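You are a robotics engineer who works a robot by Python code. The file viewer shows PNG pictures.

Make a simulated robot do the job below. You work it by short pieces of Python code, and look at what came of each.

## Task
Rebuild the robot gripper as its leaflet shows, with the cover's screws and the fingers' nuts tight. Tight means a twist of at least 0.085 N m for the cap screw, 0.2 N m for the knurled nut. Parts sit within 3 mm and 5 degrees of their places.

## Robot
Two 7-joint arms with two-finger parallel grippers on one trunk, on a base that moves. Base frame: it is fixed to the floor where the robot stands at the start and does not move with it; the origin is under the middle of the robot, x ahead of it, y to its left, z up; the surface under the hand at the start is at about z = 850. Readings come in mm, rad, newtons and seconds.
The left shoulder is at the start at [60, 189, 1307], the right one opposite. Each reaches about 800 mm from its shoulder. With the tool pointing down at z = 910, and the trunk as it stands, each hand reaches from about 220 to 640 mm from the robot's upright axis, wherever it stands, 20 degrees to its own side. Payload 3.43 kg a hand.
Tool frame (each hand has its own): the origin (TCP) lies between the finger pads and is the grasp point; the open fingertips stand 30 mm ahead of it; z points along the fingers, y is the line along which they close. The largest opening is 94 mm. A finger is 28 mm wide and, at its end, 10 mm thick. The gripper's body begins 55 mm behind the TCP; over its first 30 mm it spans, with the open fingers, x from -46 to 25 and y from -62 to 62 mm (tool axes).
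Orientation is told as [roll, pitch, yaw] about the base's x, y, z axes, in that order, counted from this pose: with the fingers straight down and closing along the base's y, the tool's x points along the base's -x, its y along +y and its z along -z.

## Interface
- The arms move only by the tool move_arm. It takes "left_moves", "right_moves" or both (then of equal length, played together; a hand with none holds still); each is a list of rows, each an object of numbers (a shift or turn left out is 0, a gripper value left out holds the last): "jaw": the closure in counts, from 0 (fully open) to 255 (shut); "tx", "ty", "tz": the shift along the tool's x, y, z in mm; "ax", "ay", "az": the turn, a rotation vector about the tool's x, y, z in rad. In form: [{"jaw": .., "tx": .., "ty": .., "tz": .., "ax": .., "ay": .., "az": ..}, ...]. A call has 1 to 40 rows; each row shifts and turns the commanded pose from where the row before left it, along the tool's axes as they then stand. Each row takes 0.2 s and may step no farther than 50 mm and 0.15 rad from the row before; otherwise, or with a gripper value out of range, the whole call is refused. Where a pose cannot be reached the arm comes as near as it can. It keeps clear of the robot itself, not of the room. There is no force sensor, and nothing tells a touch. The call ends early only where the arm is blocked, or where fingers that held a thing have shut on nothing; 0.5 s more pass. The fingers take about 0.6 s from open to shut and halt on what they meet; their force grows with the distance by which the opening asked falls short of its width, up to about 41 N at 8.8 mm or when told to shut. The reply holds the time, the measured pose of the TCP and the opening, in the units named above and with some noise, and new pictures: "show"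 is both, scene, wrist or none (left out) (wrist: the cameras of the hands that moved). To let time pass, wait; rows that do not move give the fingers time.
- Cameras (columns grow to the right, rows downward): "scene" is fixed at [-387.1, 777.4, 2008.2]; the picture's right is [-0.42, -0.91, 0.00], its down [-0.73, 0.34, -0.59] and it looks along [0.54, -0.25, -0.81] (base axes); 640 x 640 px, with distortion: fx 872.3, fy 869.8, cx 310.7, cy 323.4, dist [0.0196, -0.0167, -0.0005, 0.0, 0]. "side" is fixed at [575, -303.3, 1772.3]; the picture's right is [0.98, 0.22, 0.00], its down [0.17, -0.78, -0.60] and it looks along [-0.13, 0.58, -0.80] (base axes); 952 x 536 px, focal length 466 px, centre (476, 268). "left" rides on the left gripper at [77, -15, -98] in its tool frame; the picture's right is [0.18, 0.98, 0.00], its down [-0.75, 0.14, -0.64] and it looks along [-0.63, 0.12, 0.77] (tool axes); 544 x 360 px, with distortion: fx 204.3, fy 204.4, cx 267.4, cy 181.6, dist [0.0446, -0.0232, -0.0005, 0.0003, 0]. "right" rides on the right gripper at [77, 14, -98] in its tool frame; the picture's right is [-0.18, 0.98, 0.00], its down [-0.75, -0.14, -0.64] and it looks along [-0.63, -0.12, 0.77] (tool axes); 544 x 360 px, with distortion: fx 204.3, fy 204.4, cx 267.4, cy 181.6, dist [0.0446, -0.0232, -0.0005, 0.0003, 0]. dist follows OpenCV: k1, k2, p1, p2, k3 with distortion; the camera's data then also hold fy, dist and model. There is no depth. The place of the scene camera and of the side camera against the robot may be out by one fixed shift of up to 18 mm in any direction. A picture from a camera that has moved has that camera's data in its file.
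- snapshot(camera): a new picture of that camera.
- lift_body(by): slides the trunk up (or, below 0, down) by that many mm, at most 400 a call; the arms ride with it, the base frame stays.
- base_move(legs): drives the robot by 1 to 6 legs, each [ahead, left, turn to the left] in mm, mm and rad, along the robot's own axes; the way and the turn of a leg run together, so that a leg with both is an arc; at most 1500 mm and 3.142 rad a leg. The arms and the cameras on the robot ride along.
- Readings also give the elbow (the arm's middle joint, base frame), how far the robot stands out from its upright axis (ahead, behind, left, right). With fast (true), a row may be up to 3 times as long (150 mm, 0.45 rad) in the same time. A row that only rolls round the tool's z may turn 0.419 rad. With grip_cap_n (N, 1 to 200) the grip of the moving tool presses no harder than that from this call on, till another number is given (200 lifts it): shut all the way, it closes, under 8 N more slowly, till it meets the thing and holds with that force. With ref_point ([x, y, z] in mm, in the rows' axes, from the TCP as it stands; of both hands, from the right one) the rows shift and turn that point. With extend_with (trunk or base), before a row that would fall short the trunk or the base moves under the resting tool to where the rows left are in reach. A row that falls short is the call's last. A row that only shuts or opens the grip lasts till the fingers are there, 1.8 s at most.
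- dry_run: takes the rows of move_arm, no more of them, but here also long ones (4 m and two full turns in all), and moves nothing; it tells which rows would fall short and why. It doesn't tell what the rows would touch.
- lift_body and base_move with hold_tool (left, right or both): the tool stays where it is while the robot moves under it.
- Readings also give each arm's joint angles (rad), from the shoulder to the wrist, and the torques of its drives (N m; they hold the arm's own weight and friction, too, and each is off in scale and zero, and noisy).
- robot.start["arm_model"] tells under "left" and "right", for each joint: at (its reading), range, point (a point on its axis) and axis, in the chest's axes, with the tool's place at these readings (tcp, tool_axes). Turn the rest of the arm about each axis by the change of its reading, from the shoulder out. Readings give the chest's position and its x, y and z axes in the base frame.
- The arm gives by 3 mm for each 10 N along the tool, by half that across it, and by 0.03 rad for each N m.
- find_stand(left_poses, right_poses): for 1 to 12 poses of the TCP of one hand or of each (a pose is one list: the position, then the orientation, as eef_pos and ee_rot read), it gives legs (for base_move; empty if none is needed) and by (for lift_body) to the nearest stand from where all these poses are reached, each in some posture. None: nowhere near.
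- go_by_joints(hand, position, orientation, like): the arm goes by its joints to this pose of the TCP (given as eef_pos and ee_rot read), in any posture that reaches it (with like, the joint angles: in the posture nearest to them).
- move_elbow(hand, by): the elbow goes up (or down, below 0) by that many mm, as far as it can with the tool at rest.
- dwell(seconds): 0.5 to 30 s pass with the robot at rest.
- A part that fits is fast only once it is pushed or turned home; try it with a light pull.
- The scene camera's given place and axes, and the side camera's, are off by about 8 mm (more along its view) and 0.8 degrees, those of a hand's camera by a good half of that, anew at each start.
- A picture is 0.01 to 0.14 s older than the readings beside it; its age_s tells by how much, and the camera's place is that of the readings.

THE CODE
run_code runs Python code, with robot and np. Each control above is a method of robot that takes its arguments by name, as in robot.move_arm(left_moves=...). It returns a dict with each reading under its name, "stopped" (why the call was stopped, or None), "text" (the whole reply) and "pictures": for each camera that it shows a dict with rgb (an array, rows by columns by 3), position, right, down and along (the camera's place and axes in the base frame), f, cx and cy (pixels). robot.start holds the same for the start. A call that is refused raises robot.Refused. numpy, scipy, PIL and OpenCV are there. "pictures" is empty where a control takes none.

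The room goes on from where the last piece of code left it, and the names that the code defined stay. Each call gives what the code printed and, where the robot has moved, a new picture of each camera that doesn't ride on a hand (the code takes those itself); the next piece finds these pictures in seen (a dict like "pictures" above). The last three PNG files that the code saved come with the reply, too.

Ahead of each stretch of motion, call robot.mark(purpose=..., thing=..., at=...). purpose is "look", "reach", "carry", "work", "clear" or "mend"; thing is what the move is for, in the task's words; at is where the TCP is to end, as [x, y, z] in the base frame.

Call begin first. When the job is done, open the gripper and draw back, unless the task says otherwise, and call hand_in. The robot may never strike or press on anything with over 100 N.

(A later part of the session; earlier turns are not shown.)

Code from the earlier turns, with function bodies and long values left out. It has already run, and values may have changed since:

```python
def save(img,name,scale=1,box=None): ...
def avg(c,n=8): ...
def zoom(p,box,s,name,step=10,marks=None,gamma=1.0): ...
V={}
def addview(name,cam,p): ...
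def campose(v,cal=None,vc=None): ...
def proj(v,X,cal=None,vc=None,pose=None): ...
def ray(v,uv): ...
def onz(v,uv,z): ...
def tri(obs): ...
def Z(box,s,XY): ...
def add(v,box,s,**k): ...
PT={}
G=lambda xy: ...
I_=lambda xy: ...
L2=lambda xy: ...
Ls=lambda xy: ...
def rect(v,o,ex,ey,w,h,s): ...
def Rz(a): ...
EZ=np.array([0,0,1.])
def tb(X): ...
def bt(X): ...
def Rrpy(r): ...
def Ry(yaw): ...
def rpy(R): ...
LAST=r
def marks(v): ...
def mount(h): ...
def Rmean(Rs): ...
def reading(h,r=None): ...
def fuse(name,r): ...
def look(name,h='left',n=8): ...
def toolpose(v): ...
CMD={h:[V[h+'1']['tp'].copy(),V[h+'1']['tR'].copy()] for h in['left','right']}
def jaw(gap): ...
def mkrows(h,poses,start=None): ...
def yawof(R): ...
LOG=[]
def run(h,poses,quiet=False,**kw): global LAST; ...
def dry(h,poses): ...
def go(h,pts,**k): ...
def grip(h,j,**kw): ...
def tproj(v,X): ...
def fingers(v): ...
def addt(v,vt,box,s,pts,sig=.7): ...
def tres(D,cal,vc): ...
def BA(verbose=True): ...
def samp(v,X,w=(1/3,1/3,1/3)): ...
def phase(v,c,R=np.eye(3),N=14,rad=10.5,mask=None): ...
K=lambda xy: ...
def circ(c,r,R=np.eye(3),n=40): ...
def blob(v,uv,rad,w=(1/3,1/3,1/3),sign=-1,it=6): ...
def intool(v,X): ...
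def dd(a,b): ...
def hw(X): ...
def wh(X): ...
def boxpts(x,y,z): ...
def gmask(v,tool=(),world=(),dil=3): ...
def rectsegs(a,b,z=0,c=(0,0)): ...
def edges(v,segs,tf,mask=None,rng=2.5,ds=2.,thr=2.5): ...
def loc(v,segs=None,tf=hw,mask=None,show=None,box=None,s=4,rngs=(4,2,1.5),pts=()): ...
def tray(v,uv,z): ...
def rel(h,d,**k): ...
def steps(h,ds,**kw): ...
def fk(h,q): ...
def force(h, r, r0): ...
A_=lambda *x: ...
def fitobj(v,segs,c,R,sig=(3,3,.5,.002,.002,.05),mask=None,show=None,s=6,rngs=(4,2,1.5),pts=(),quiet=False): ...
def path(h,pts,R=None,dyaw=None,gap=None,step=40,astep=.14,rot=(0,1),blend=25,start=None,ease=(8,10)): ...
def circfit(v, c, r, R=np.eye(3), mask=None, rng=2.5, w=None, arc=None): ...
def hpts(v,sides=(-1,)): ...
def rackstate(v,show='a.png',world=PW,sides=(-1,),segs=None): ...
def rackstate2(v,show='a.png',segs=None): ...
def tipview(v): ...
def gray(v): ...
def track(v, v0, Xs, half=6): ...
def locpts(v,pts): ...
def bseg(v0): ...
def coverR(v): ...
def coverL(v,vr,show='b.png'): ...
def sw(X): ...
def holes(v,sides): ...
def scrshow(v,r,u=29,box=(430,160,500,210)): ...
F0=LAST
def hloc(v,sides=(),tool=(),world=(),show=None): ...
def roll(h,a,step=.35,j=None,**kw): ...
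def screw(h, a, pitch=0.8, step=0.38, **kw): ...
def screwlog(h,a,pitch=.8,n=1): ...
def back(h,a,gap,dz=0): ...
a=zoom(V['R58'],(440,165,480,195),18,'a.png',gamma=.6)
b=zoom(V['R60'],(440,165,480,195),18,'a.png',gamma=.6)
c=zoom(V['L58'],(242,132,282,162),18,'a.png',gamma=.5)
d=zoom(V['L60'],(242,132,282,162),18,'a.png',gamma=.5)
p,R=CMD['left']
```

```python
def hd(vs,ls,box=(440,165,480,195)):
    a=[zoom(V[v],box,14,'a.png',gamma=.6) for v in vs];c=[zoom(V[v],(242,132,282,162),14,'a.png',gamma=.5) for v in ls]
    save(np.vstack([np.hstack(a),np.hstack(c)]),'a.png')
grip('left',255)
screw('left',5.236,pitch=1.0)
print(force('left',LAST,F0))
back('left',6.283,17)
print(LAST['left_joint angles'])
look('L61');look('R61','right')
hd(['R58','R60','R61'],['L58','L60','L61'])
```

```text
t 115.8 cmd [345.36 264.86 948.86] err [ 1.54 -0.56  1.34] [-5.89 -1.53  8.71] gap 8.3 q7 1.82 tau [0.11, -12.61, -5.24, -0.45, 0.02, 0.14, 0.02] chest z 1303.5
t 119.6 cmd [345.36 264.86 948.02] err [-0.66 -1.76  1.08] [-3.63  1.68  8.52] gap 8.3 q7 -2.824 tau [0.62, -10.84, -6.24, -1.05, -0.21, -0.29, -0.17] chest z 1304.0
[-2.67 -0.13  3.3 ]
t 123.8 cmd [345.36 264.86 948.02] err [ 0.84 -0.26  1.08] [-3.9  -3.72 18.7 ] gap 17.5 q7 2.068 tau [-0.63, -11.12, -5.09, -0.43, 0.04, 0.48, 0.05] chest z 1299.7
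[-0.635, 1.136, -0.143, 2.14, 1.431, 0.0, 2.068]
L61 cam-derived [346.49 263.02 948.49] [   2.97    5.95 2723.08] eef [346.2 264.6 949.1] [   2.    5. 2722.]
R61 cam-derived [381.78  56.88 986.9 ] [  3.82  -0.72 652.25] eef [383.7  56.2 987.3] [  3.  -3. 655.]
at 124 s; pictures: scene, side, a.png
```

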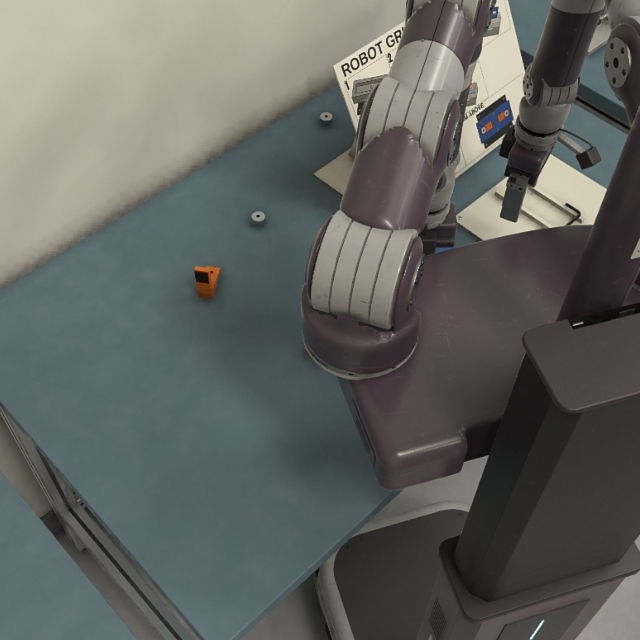

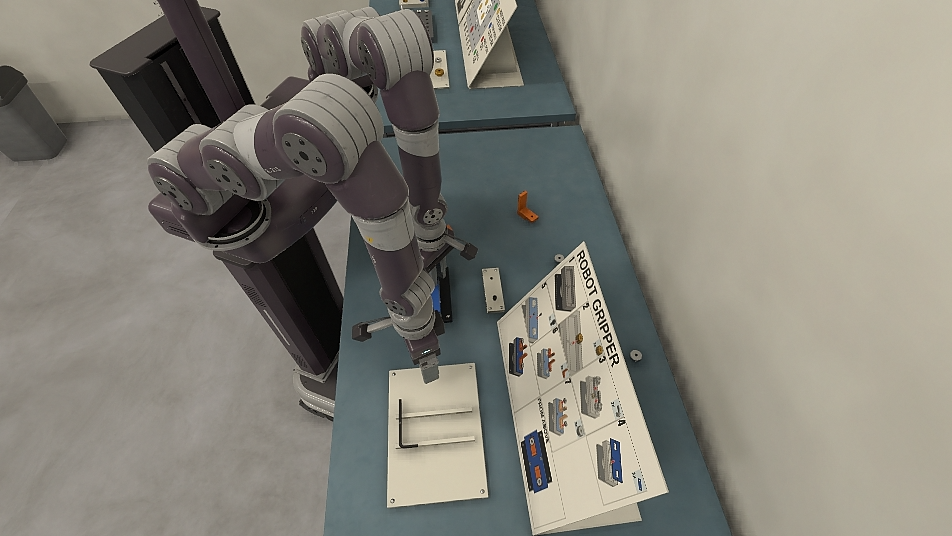

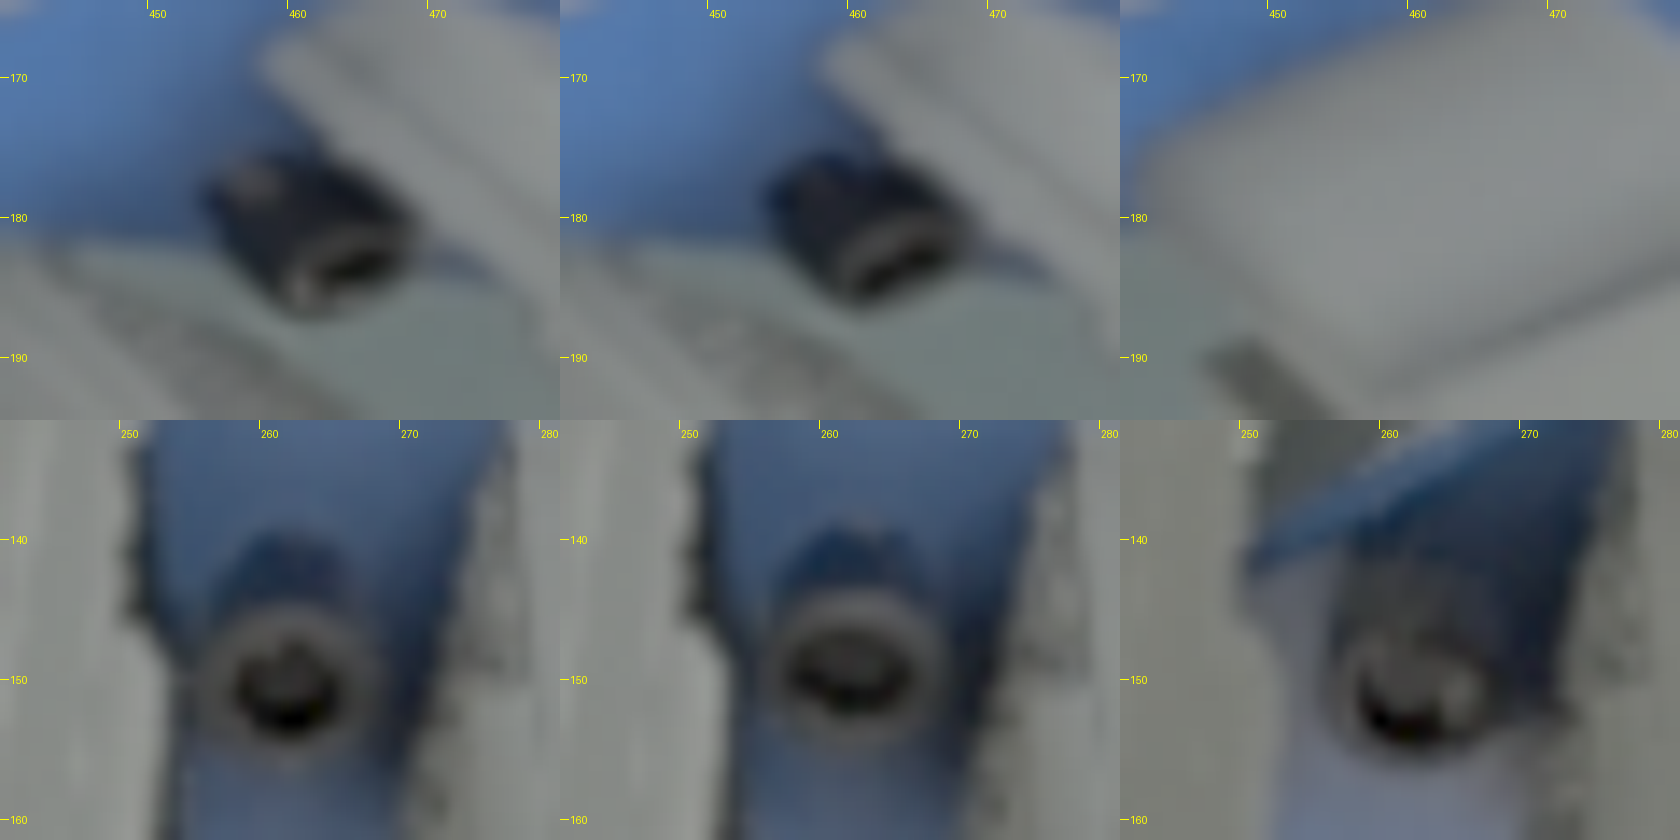

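```python
s=robot.snapshot(camera='left');print(s.keys())
def tau(h,n=12):
    T=[]
    for i in range(n):
        s=robot.snapshot(camera=h)
        if h+'_joint torques' not in s: return None
        T.append(s[h+'_joint torques'])
    T=np.array(T);return T.mean(0),T.std(0)
print(tau('left'))
```

```text
dict_keys(['stopped', 'text', 'taken', 'pictures'])
None
at 124 s; pictures: none, as the robot has not moved
```

```python
grip('left',255)
for i in range(3):
    roll('left',-.35,step=.18)
    print(LAST['left_joint angles'],force('left',LAST,F0))
look('L62');look('R62','right')
hd(['R58','R60','R62'],['L58','L61','L62'])
```

```text
t 124.4 cmd [345.36 264.86 948.02] err [ 0.04 -1.36  0.28] [-6.13 -3.8  21.69] gap 8.1 q7 2.07 tau [-0.09, -10.59, -4.38, -0.05, 0.0, -0.17, -0.03] chest z 1301.1
t 125.1 cmd [345.36 264.86 948.02] err [ 0.14 -1.36  0.28] [-8.47 -2.88 18.69] gap 8.1 q7 1.892 tau [0.42, -10.45, -4.44, -0.34, -0.07, -0.12, -0.03] chest z 1301.0
[-0.635, 1.141, -0.155, 2.145, 1.257, 0.003, 1.892] [-0.17 -0.68  5.87]
t 125.8 cmd [345.36 264.86 948.02] err [ 0.14 -1.46  0.18] [-9.37  1.1  17.68] gap 8.1 q7 1.719 tau [0.07, -11.75, -5.41, -0.47, -0.04, -0.15, -0.05] chest z 1301.0
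[-0.634, 1.148, -0.169, 2.152, 1.075, 0.007, 1.719] [-0.15 -0.53  1.69]
t 126.8 cmd [345.36 264.86 948.02] err [ 0.14 -1.46  0.18] [-6.32  3.47  5.69] gap 8.1 q7 1.546 tau [0.15, -11.18, -4.96, -0.08, -0.07, -0.34, -0.05] chest z 1301.0
[-0.634, 1.15, -0.169, 2.15, 0.888, 0.009, 1.546] [-0.98 -1.5   2.94]
L62 cam-derived [344.87 262.11 948.81] [   1.82    6.66 1661.22] eef [345.5 263.4 948.2] [   4.    6. 1659.]
R62 cam-derived [381.69  56.71 986.82] [  3.91  -0.98 652.35] eef [383.7  56.  987.3] [  3.  -3. 655.]
at 127 s; pictures: scene, side, a.png
```

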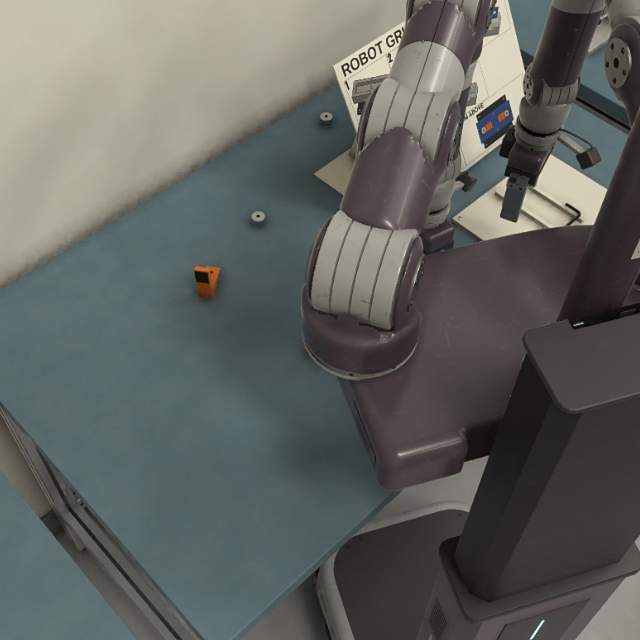

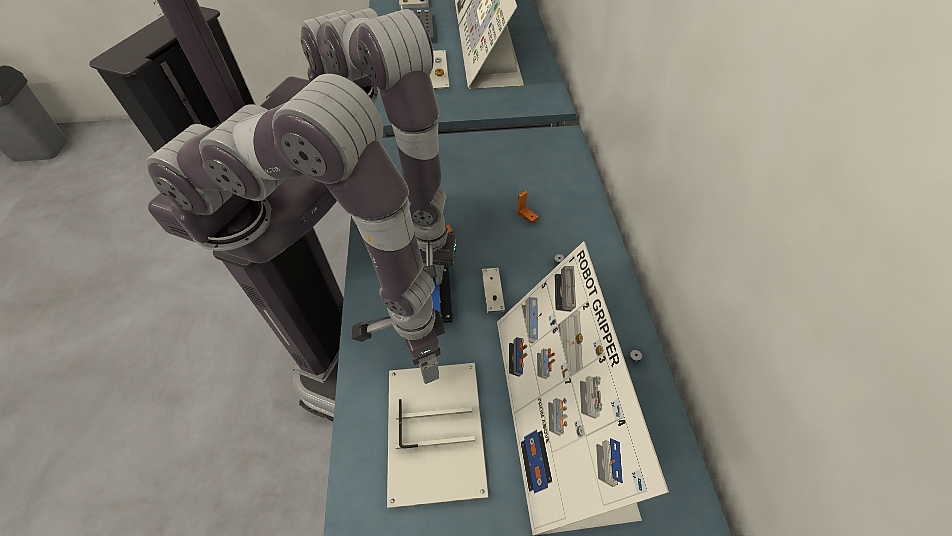

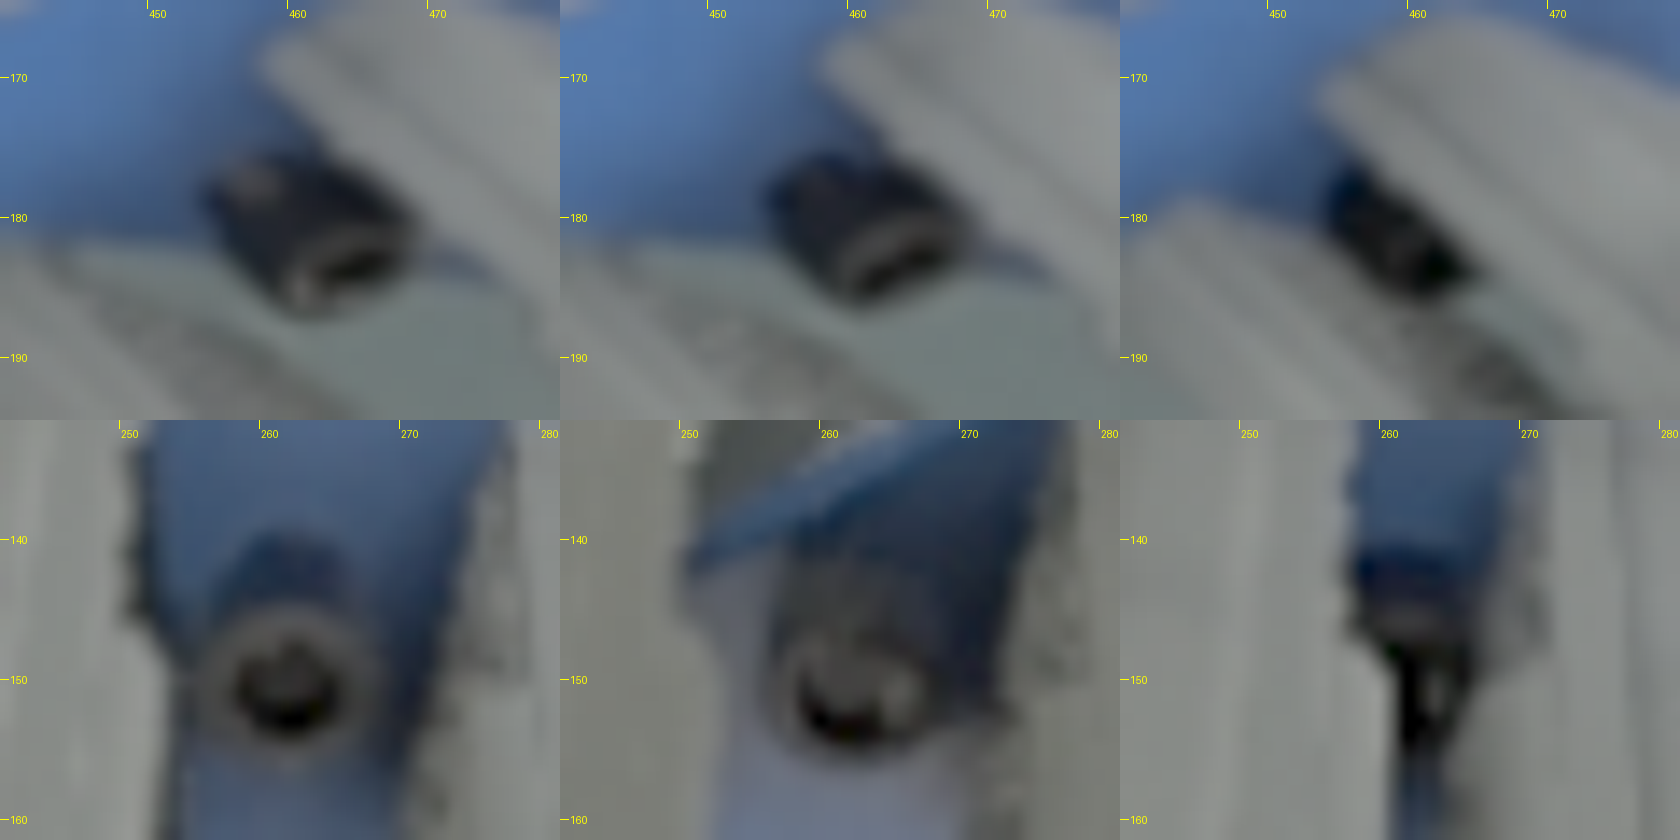

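```python
for i in range(4):
    roll('left',-1.2,step=.4)
    print(LAST['left_joint angles'],force('left',LAST,F0))
    t=LAST['left_joint torques']
    if (t[4]+t[6])/2<-.13: break
r=robot.dwell(seconds=.5);print(r['left_joint torques'],r['left_finger_gap'])
look('L63');look('R63','right')
hd(['R58','R62','R63'],['L58','L62','L63'])
```

```text
t 127.7 cmd [345.36 264.86 948.02] err [-0.06 -1.46  0.18] [-2.67  3.15  9.71] gap 8.2 q7 0.923 tau [0.24, -12.57, -5.42, -0.99, -0.01, -0.11, 0.05] chest z 1301.0
[-0.635, 1.107, -0.086, 2.105, 0.316, 0.012, 0.923] [-0.57 -0.28  0.94]
t 129.0 cmd [345.36 264.86 948.02] err [-0.36 -1.16  0.18] [-4.76 -5.14 -0.3 ] gap 8.1 q7 0.237 tau [0.44, -11.86, -4.68, -0.62, -0.08, 0.28, -0.01] chest z 1297.2
[-0.639, 1.066, -0.028, 2.087, -0.202, 0.007, 0.237] [-1.29 -1.65  2.27]
t 130.2 cmd [345.36 264.86 948.02] err [-0.26 -1.36  0.38] [ -7.56 -10.99   0.72] gap 8.1 q7 -0.597 tau [-0.28, -11.11, -3.83, 0.25, 0.05, 0.28, -0.02] chest z 1298.8
[-0.639, 1.04, 0.026, 2.059, -0.569, 0.002, -0.597] [ 1.38 -1.73  3.4 ]
t 131.8 cmd [345.36 264.86 948.02] err [-0.16 -1.26  0.28] [-10.01  -4.97   4.49] gap 8.1 q7 -1.185 tau [-0.29, -11.21, -4.49, 0.88, 0.05, 0.21, -0.06] chest z 1298.1
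[-0.635, 1.105, -0.099, 2.126, -1.18, -0.005, -1.185] [ 1.49 -2.88 -0.05]
[-0.14, -11.78, -5.21, -0.03, 0.11, 0.29, 0.0] 8.1
L63 cam-derived [346.03 261.99 948.95] [    9.31     5.01 -3138.98] eef [345.2 263.6 948.3] [  10.    5. 3141.]
R63 cam-derived [381.79  56.7  986.81] [  3.92  -0.91 652.35] eef [383.9  55.8 987.2] [  3.  -3. 655.]
at 132 s; pictures: scene, side, a.png
```

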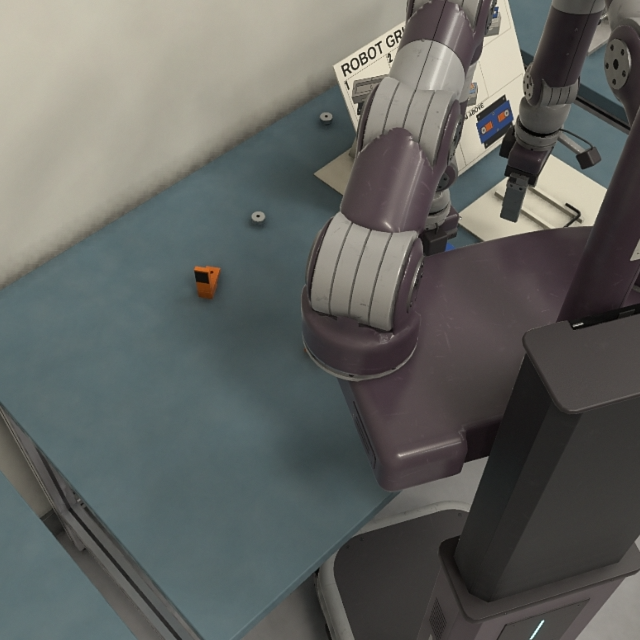

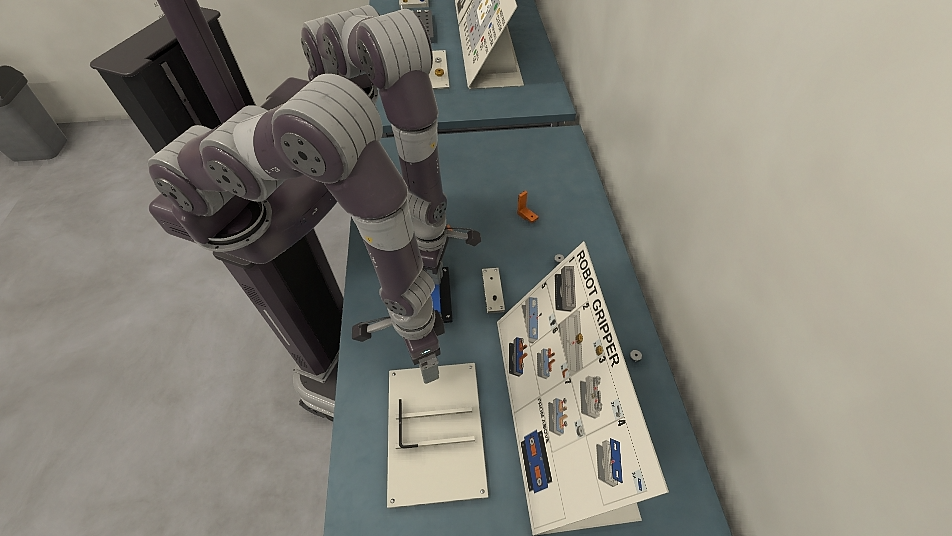

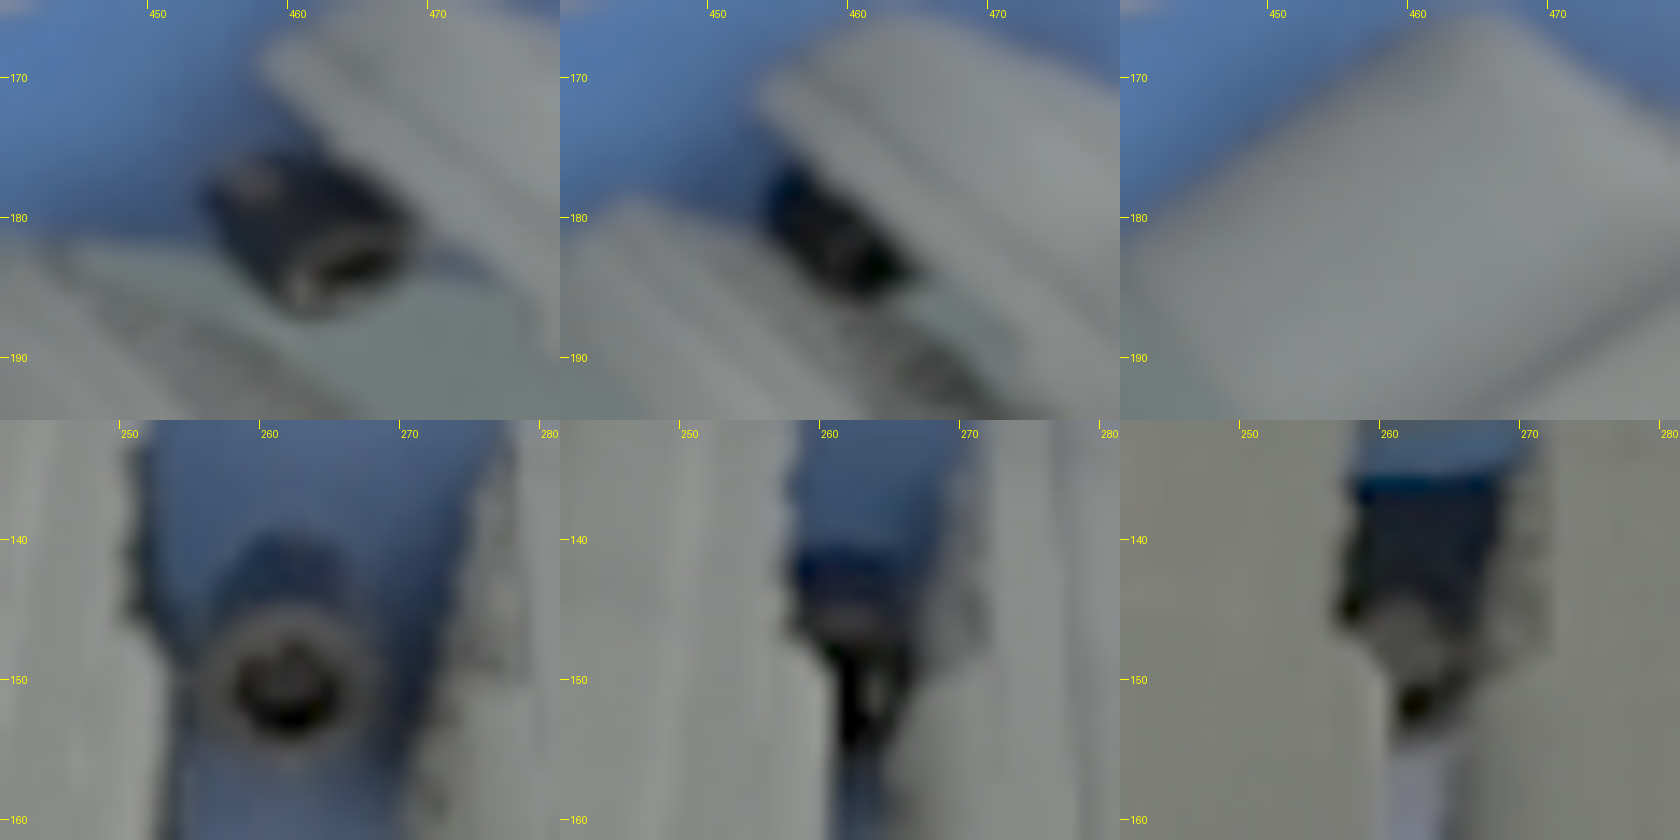

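```python
print(r["left joints allow a turn about the tool's z of"], yawof(CMD['left'][1]))
screw('left',1.48,pitch=2.5)
print(LAST['left_joint angles'],force('left',LAST,F0))
back('left',6.283,17)
print(LAST['left_joint angles'],LAST["left joints allow a turn about the tool's z of"])
look('L64');look('R64','right')
hd(['R58','R60','R64'],['L58','L60','L64'])
```

```text
Traceback (most recent call last):
  File "code81", line 1, in <module>
    print(r["left joints allow a turn about the tool's z of"], yawof(CMD['left'][1]))
          ~^^^^^^^^^^^^^^^^^^^^^^^^^^^^^^^^^^^^^^^^^^^^^^^^^^
KeyError: "left joints allow a turn about the tool's z of"
at 132 s; pictures: none, as the robot has not moved
```

```python
print(yawof(CMD['left'][1]))
screw('left',1.48,pitch=2.5)
print(LAST['left_joint angles'],force('left',LAST,F0))
t=LAST['left_joint torques']
if (t[4]+t[6])/2>-.12:
    back('left',6.283,17)
print(LAST['left_joint angles'],LAST.get("left joints allow a turn about the tool's z of"))
look('L64');look('R64','right')
hd(['R58','R60','R64'],['L58','L60','L64'])
```

```text
3.136481633974482
t 133.7 cmd [345.36 264.86 947.43] err [-0.06 -0.96  0.77] [-7.88 -1.73 11.52] gap 8.1 q7 -1.906 tau [0.11, -9.93, -4.55, -0.28, -0.06, 0.22, -0.08] chest z 1298.1
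[-0.634, 1.129, -0.147, 2.147, -1.936, -0.005, -1.906] [-1.14 -0.8   7.1 ]
t 138.1 cmd [345.36 264.86 947.43] err [-2.66  5.94  1.37] [-2.08  0.81 14.7 ] gap 17.1 q7 1.234 tau [-1.39, -10.32, -6.01, -2.86, 0.04, 0.31, 0.1] chest z 1298.4
[-0.632, 1.068, -0.024, 2.098, 1.211, 0.0, 1.234] [0.0, 0.0]
L64 cam-derived [341.3  269.26 949.36] [  -1.12    1.66 1673.37] eef [342.7 270.8 948.8] [   1.    2. 1671.]
R64 cam-derived [382.06  58.31 988.47] [  2.98  -1.43 653.02] eef [381.9  57.8 986.1] [  1.  -3. 655.]
at 138 s; pictures: scene, side, a.png
```

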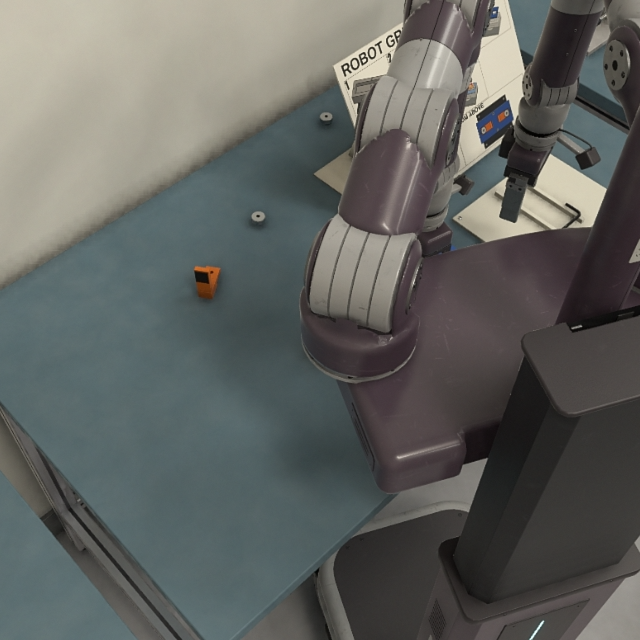

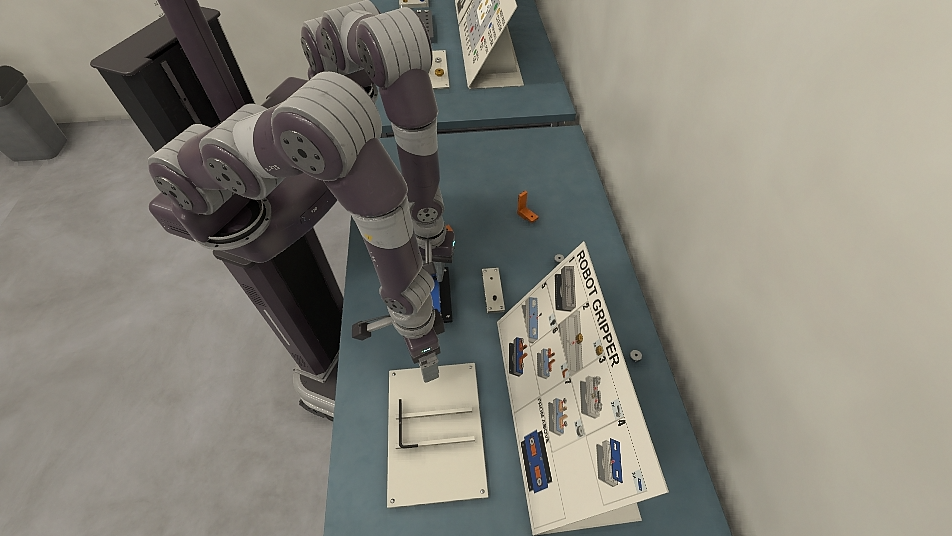

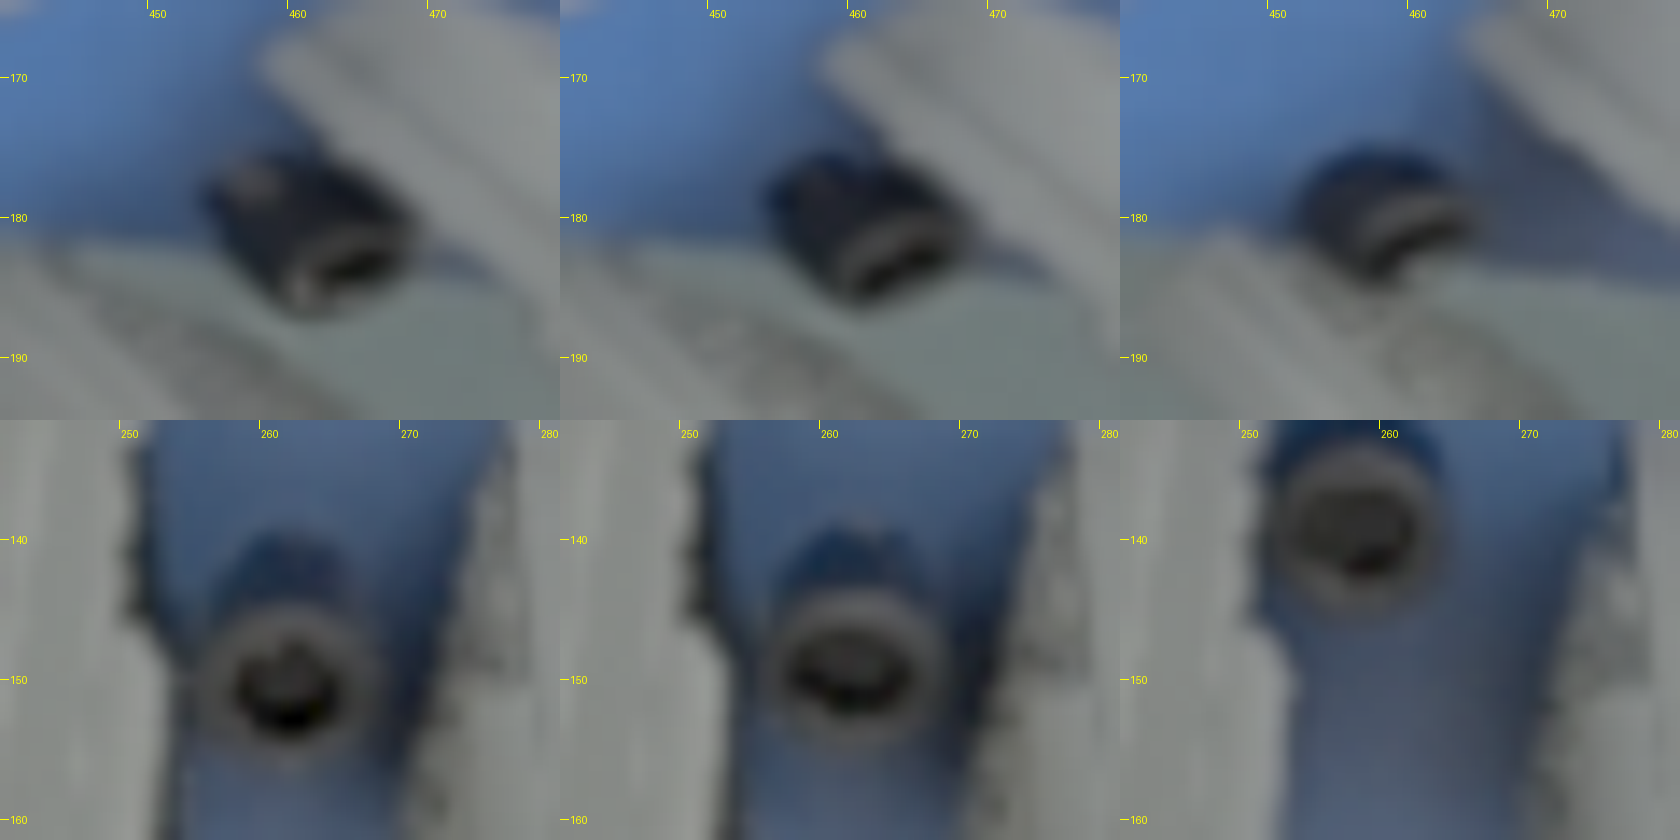

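```python
print(LAST['text']);print(LOG[-2][2]['text'])
print(force('left',LAST,F0))
r=robot.dwell(seconds=.5);print(r['text'])
```

```text
t: 138.1
left_eef_pos: [342.7, 270.8, 948.8]
left_ee_rot: [0.001, 0.002, 1.671]
left_finger_gap: 17.1
left_joint angles: [-0.632, 1.068, -0.024, 2.098, 1.211, 0.0, 1.234]
left_joint torques: [-1.39, -10.32, -6.01, -2.86, 0.04, 0.31, 0.1]
left_elbow: [318.6, 296.2, 1422.3]
right_eef_pos: [381.9, 57.8, 986.1]
right_ee_rot: [0.001, -0.003, 0.655]
right_finger_gap: 79.9
right_joint angles: [0.066, 1.045, -0.211, 2.222, 0.033, 0.087, -0.894]
right_joint torques: [-0.09, -15.2, -7.25, -1.52, -0.14, 0.03, 0.04]
right_elbow: [325.6, 68.6, 1459.1]
left joints allow a turn about the tool's z of: [0.0, 0.0]
trunk travel left (down, up): [-870.0, 120.0]
robot x, y, heading: [20.8, 321.2, -0.141]
stands out: [447.0, 230.0, 281.0, 278.0]
chest position: [21.3, 322.7, 1298.4]
chest axes: [[0.99, -0.141, -0.0004], [0.141, 0.99, -0.0006], [0.0004, 0.0005, 1.0]]
t: 133.7
left_eef_pos: [345.3, 263.9, 948.2]
left_ee_rot: [-0.001, 0.008, 1.668]
left_finger_gap: 8.1
left_joint angles: [-0.634, 1.129, -0.147, 2.147, -1.936, -0.005, -1.906]
left_joint torques: [0.11, -9.93, -4.55, -0.28, -0.06, 0.22, -0.08]
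left_elbow: [315.6, 294.1, 1423.2]
right_eef_pos: [384.3, 55.9, 985.4]
right_ee_rot: [0.003, -0.003, 0.655]
right_finger_gap: 79.9
right_joint angles: [0.066, 1.044, -0.211, 2.225, 0.033, 0.084, -0.894]
right_joint torques: [-0.3, -16.13, -7.02, -0.94, -0.1, -0.05, 0.05]
right_elbow: [325.6, 68.6, 1459.1]
left joints allow a turn about the tool's z of: [1.92, -5.934]
trunk travel left (down, up): [-870.0, 120.0]
robot x, y, heading: [20.9, 321.1, -0.141]
stands out: [448.0, 230.0, 279.0, 280.0]
chest position: [23.3, 319.8, 1298.1]
chest axes: [[0.99, -0.141, -0.0017], [0.141, 0.99, 0.0013], [0.0015, -0.0015, 1.0]]
[ 1.11  6.34 12.17]
t: 138.6
left_eef_pos: [343.1, 270.4, 948.8]
left_ee_rot: [-0.001, 0.001, 1.673]
left_finger_gap: 17.7
left_joint angles: [-0.632, 1.068, -0.026, 2.098, 1.211, 0.0, 1.236]
left_joint torques: [-1.44, -10.55, -5.16, -3.46, 0.04, 0.41, -0.01]
left_elbow: [318.6, 296.2, 1422.3]
right_eef_pos: [382.5, 57.7, 986.0]
right_ee_rot: [0.003, -0.003, 0.655]
right_finger_gap: 79.9
right_joint angles: [0.066, 1.045, -0.211, 2.222, 0.033, 0.087, -0.894]
right_joint torques: [-0.2, -15.8, -6.97, -1.1, -0.05, 0.02, 0.0]
right_elbow: [325.6, 68.6, 1459.1]
trunk travel left (down, up): [-870.0, 120.0]
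robot x, y, heading: [20.8, 321.1, -0.141]
stands out: [448.0, 230.0, 281.0, 278.0]
chest position: [22.6, 321.5, 1297.8]
chest axes: [[0.99, -0.141, -0.0008], [0.141, 0.99, -0.0002], [0.0008, 0.0001, 1.0]]
at 139 s; pictures: scene, side
```

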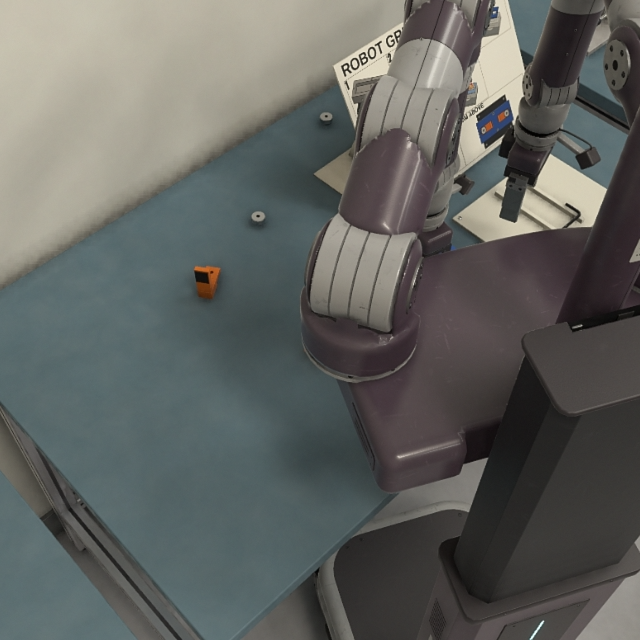

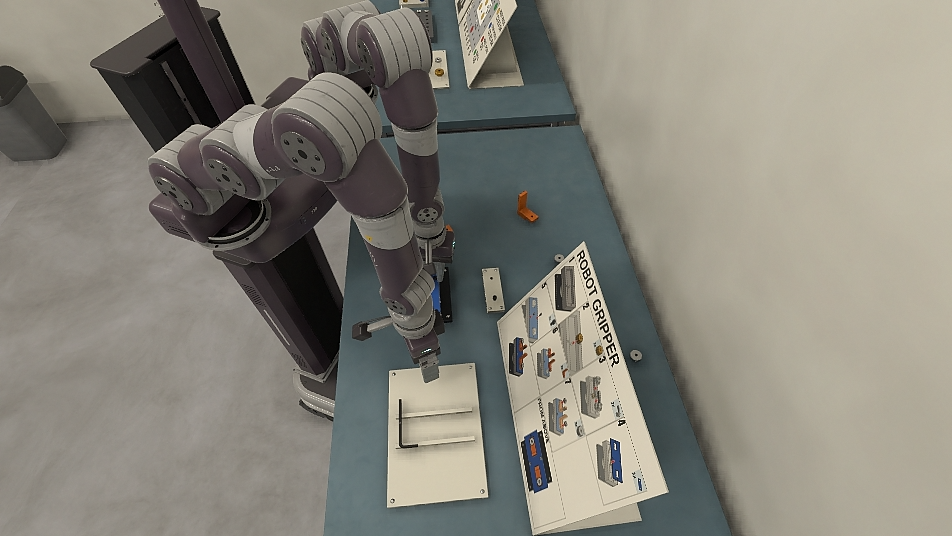

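```python
LASTm=LAST;LAST=r
look('L65');look('R65','right')
a=zoom(V['L65'],(180,40,360,220),5,'a.png',gamma=.6);b=zoom(V['R65'],(394,90,544,240),6,'a.png',gamma=.6);save(np.hstack([a,b]),'a.png')
print(PT.keys());print(wh(V['L65']['tp']))
```

```text
L65 cam-derived [341.62 268.81 949.31] [  -0.88    1.   1673.95] eef [343.1 270.4 948.8] [  -1.    1. 1673.]
R65 cam-derived [383.2   56.47 987.45] [  1.33  -0.9  650.54] eef [382.5  57.7 986. ] [  3.  -3. 655.]
dict_keys(['H_fl', 'H_fr', 'H_nr', 'H_nl', 'I_fl', 'I_fr', 'I_nr', 'I_nl', 'hole_f', 'S_fl', 'S_fr', 'S_nr', 'S_nl', 'B_nr', 'f1', 'B_fl', 'B_fr', 'T_nl', 'T_fl', 'T_fr', 'T_nr', 'Tb_nl', 'Tb_fl', 'Tb_fr', 'Tb_nr', 'C_nl', 'C_fl', 'C_fr', 'C_nr', 'nut1', 'pin', 'f2', 'r1tip', 'r1back', 'nut2', 'hole_n', 'r1a', 'r1b', 'r1c', 'r1d', 'r1e', 'r1s'])
[27.4   7.79 37.76]
at 139 s; pictures: a.png
```

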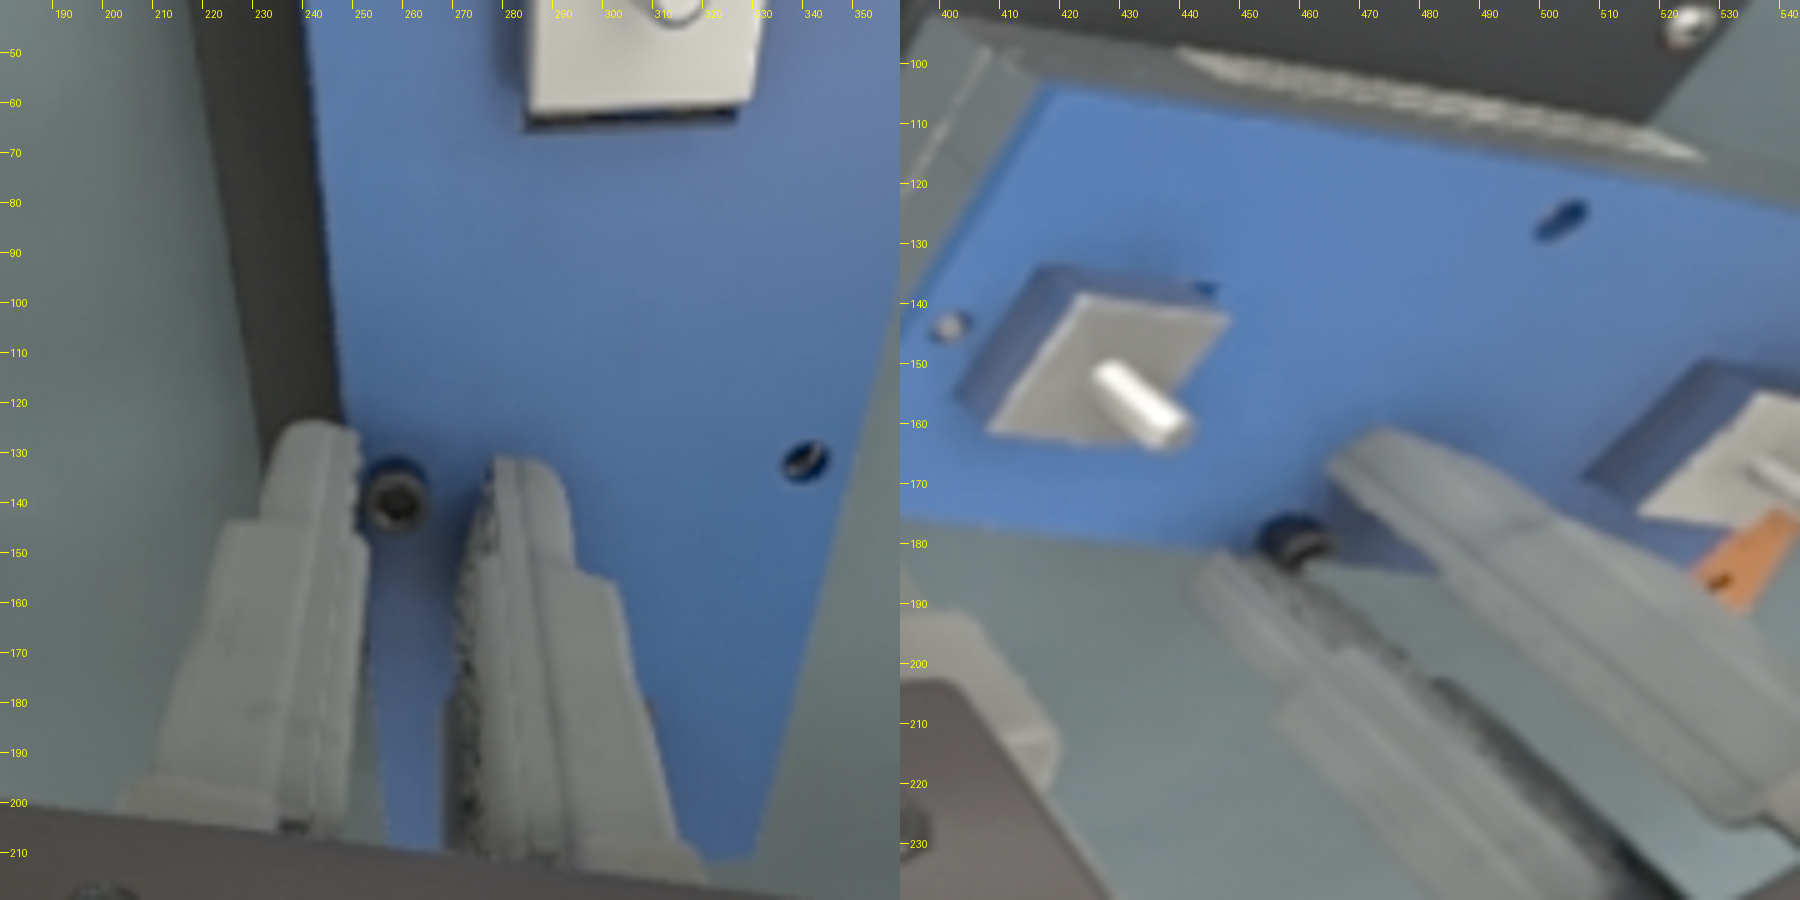

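```python
robot.mark(purpose="mend",thing="cap screw",at=[345.4,264.9,949.5])
p,R=CMD['left'];run('left',[(np.array([p[0],p[1],949.5]),R,None)])
print(LAST['left_joint angles'],force('left',LAST,F0),LAST.get("left joints allow a turn about the tool's z of"))
look('L66');look('R66','right');print(wh(V['L66']['tp']))
hd(['R58','R60','R66'],['L58','L60','L66'])
for z in (5,10,11,12): print(z,proj('L66',hw([29,0,z])),proj('R66',hw([29,0,z])))
```

```text
t 139.4 cmd [345.36 264.86 949.5 ] err [ 0.74 -1.36  0.5 ] [-7.79 -2.71  9.71] gap 17.6 q7 1.236 tau [-0.39, -13.15, -5.69, -0.89, -0.1, 0.05, -0.04] chest z 1298.8
[-0.637, 1.084, -0.058, 2.105, 1.208, 0.003, 1.236] [ 0.74  0.31 -0.68] [5.585, -1.745]
L66 cam-derived [345.08 262.55 949.49] [  -2.73    7.4  1667.17] eef [346.1 263.5 950. ] [  -2.    8. 1666.]
R66 cam-derived [382.6   56.5  987.66] [  3.07  -1.33 651.45] eef [382.5  55.7 987.6] [  3.  -3. 655.]
[28.39  0.53 38.45]
5 [260.51 143.31] [456.27 177.12]
10 [260.35 146.72] [459.68 180.14]
11 [260.32 147.42] [460.38 180.75]
12 [260.28 148.13] [461.08 181.37]
at 139 s; pictures: scene, side, a.png
```

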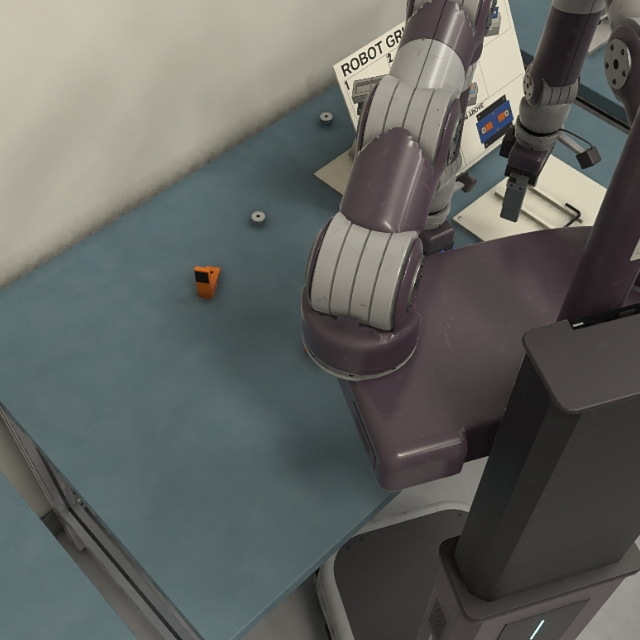

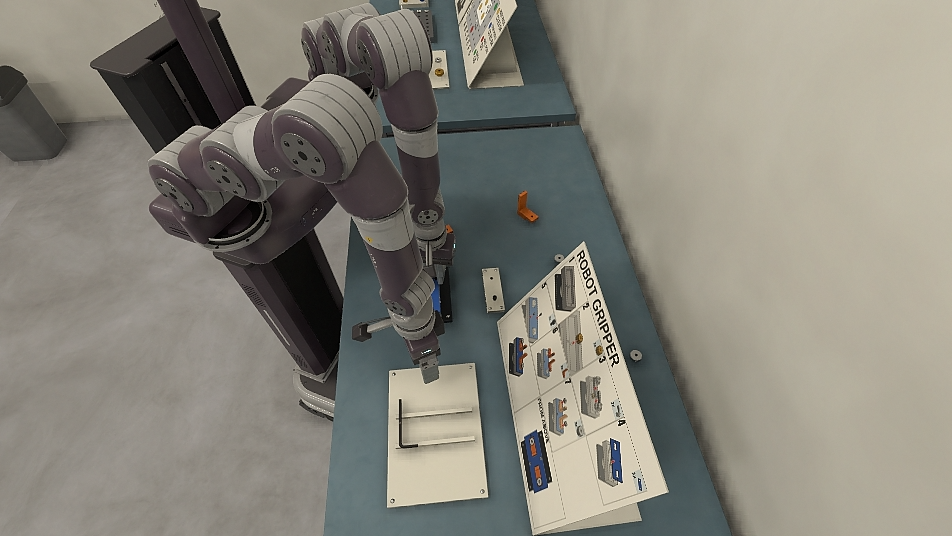

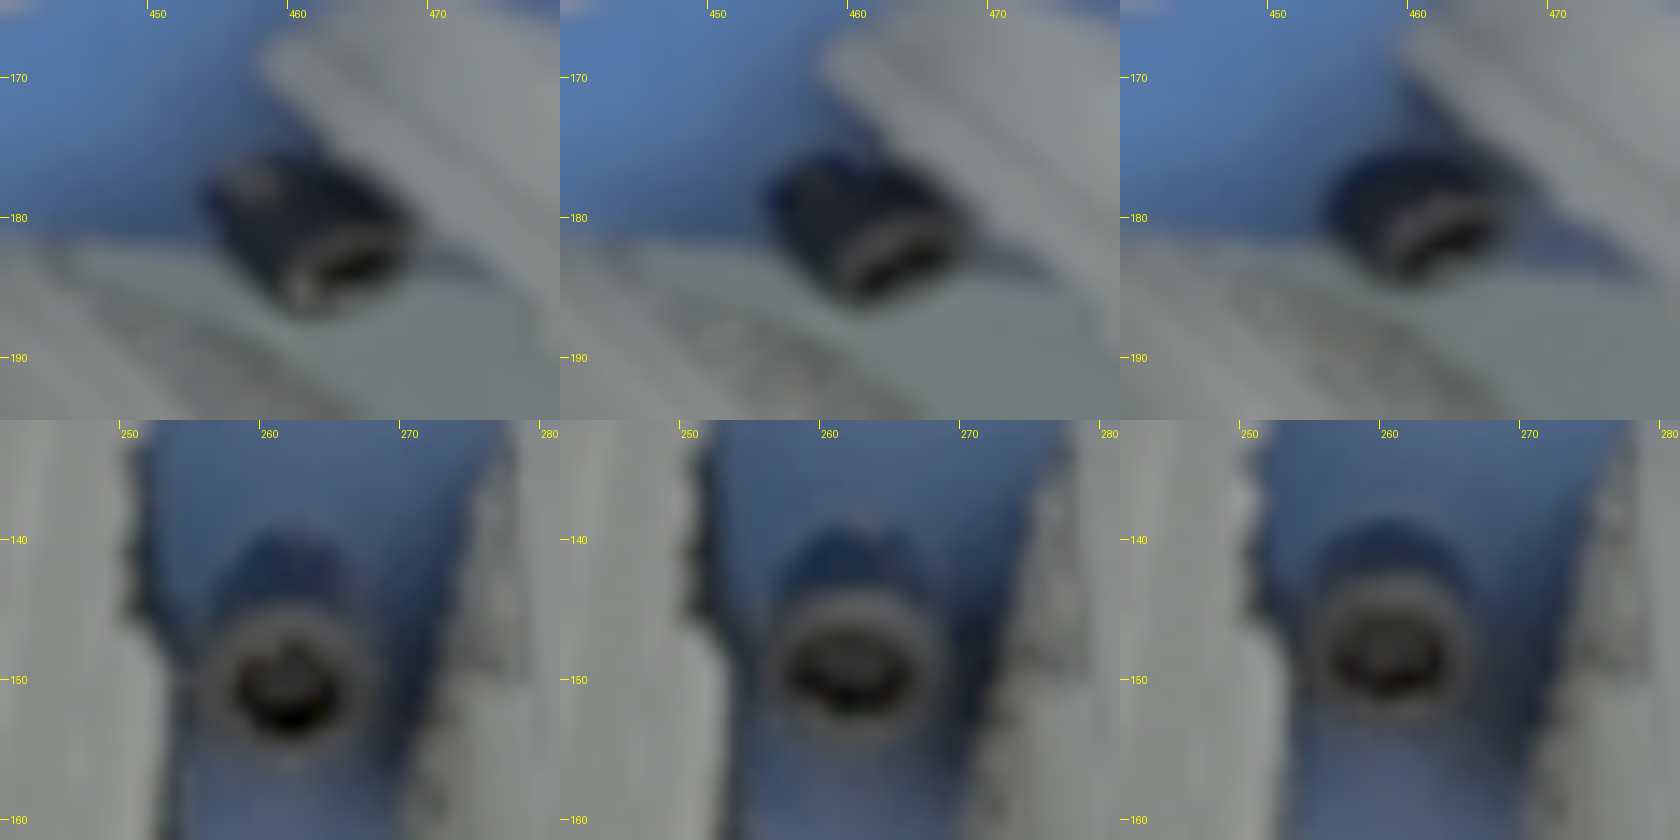

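```python
robot.mark(purpose="work",thing="cap screw",at=[345.4,264.9,949.8])
p,R=CMD['left'];run('left',[(np.array([p[0],p[1],949.8]),R,None),(np.array([p[0],p[1],949.8]),R,255)])
for a in (2.8,2.436):
    roll('left',-a,step=.41)
    print(LAST['left_joint angles'],force('left',LAST,F0))
    t=LAST['left_joint torques']
    if (t[4]+t[6])/2<-.12: break
look('L67');look('R67','right')
hd(['R58','R66','R67'],['L58','L66','L67'])
```

```text
t 140.1 cmd [345.36 264.86 949.8 ] err [ 0.64 -0.96 -0.1 ] [-10.6   -4.96   6.73] gap 8.4 q7 1.234 tau [0.26, -13.13, -5.34, -1.16, 0.02, -0.21, -0.02] chest z 1298.9
t 142.0 cmd [345.36 264.86 949.8 ] err [ 1.44 -2.06  0.1 ] [-6.46 -5.13 -2.29] gap 8.4 q7 -0.356 tau [-0.12, -11.49, -5.21, 0.69, -0.17, 0.65, 0.12] chest z 1295.9
[-0.639, 0.944, 0.187, 1.972, -0.01, 0.026, -0.356] [ 1.39 -2.67 -1.97]
t 143.8 cmd [345.36 264.86 949.8 ] err [ 1.24 -1.66 -0.3 ] [-8.39 -3.81  4.5 ] gap 8.4 q7 -2.848 tau [0.33, -11.85, -6.42, -1.25, -0.01, 0.21, -0.11] chest z 1296.5
[-0.635, 0.777, 0.503, 1.773, 0.051, 0.079, -2.848] [-0.85 -0.65 -1.08]
L67 cam-derived [345.43 263.34 949.17] [   5.52    6.68 2707.65] eef [346.6 263.2 949.5] [   6.    7. 2708.]
R67 cam-derived [382.49  56.36 987.37] [  3.36  -1.54 651.85] eef [382.5  55.5 987.3] [  3.  -3. 655.]
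at 144 s; pictures: scene, side, a.png
```

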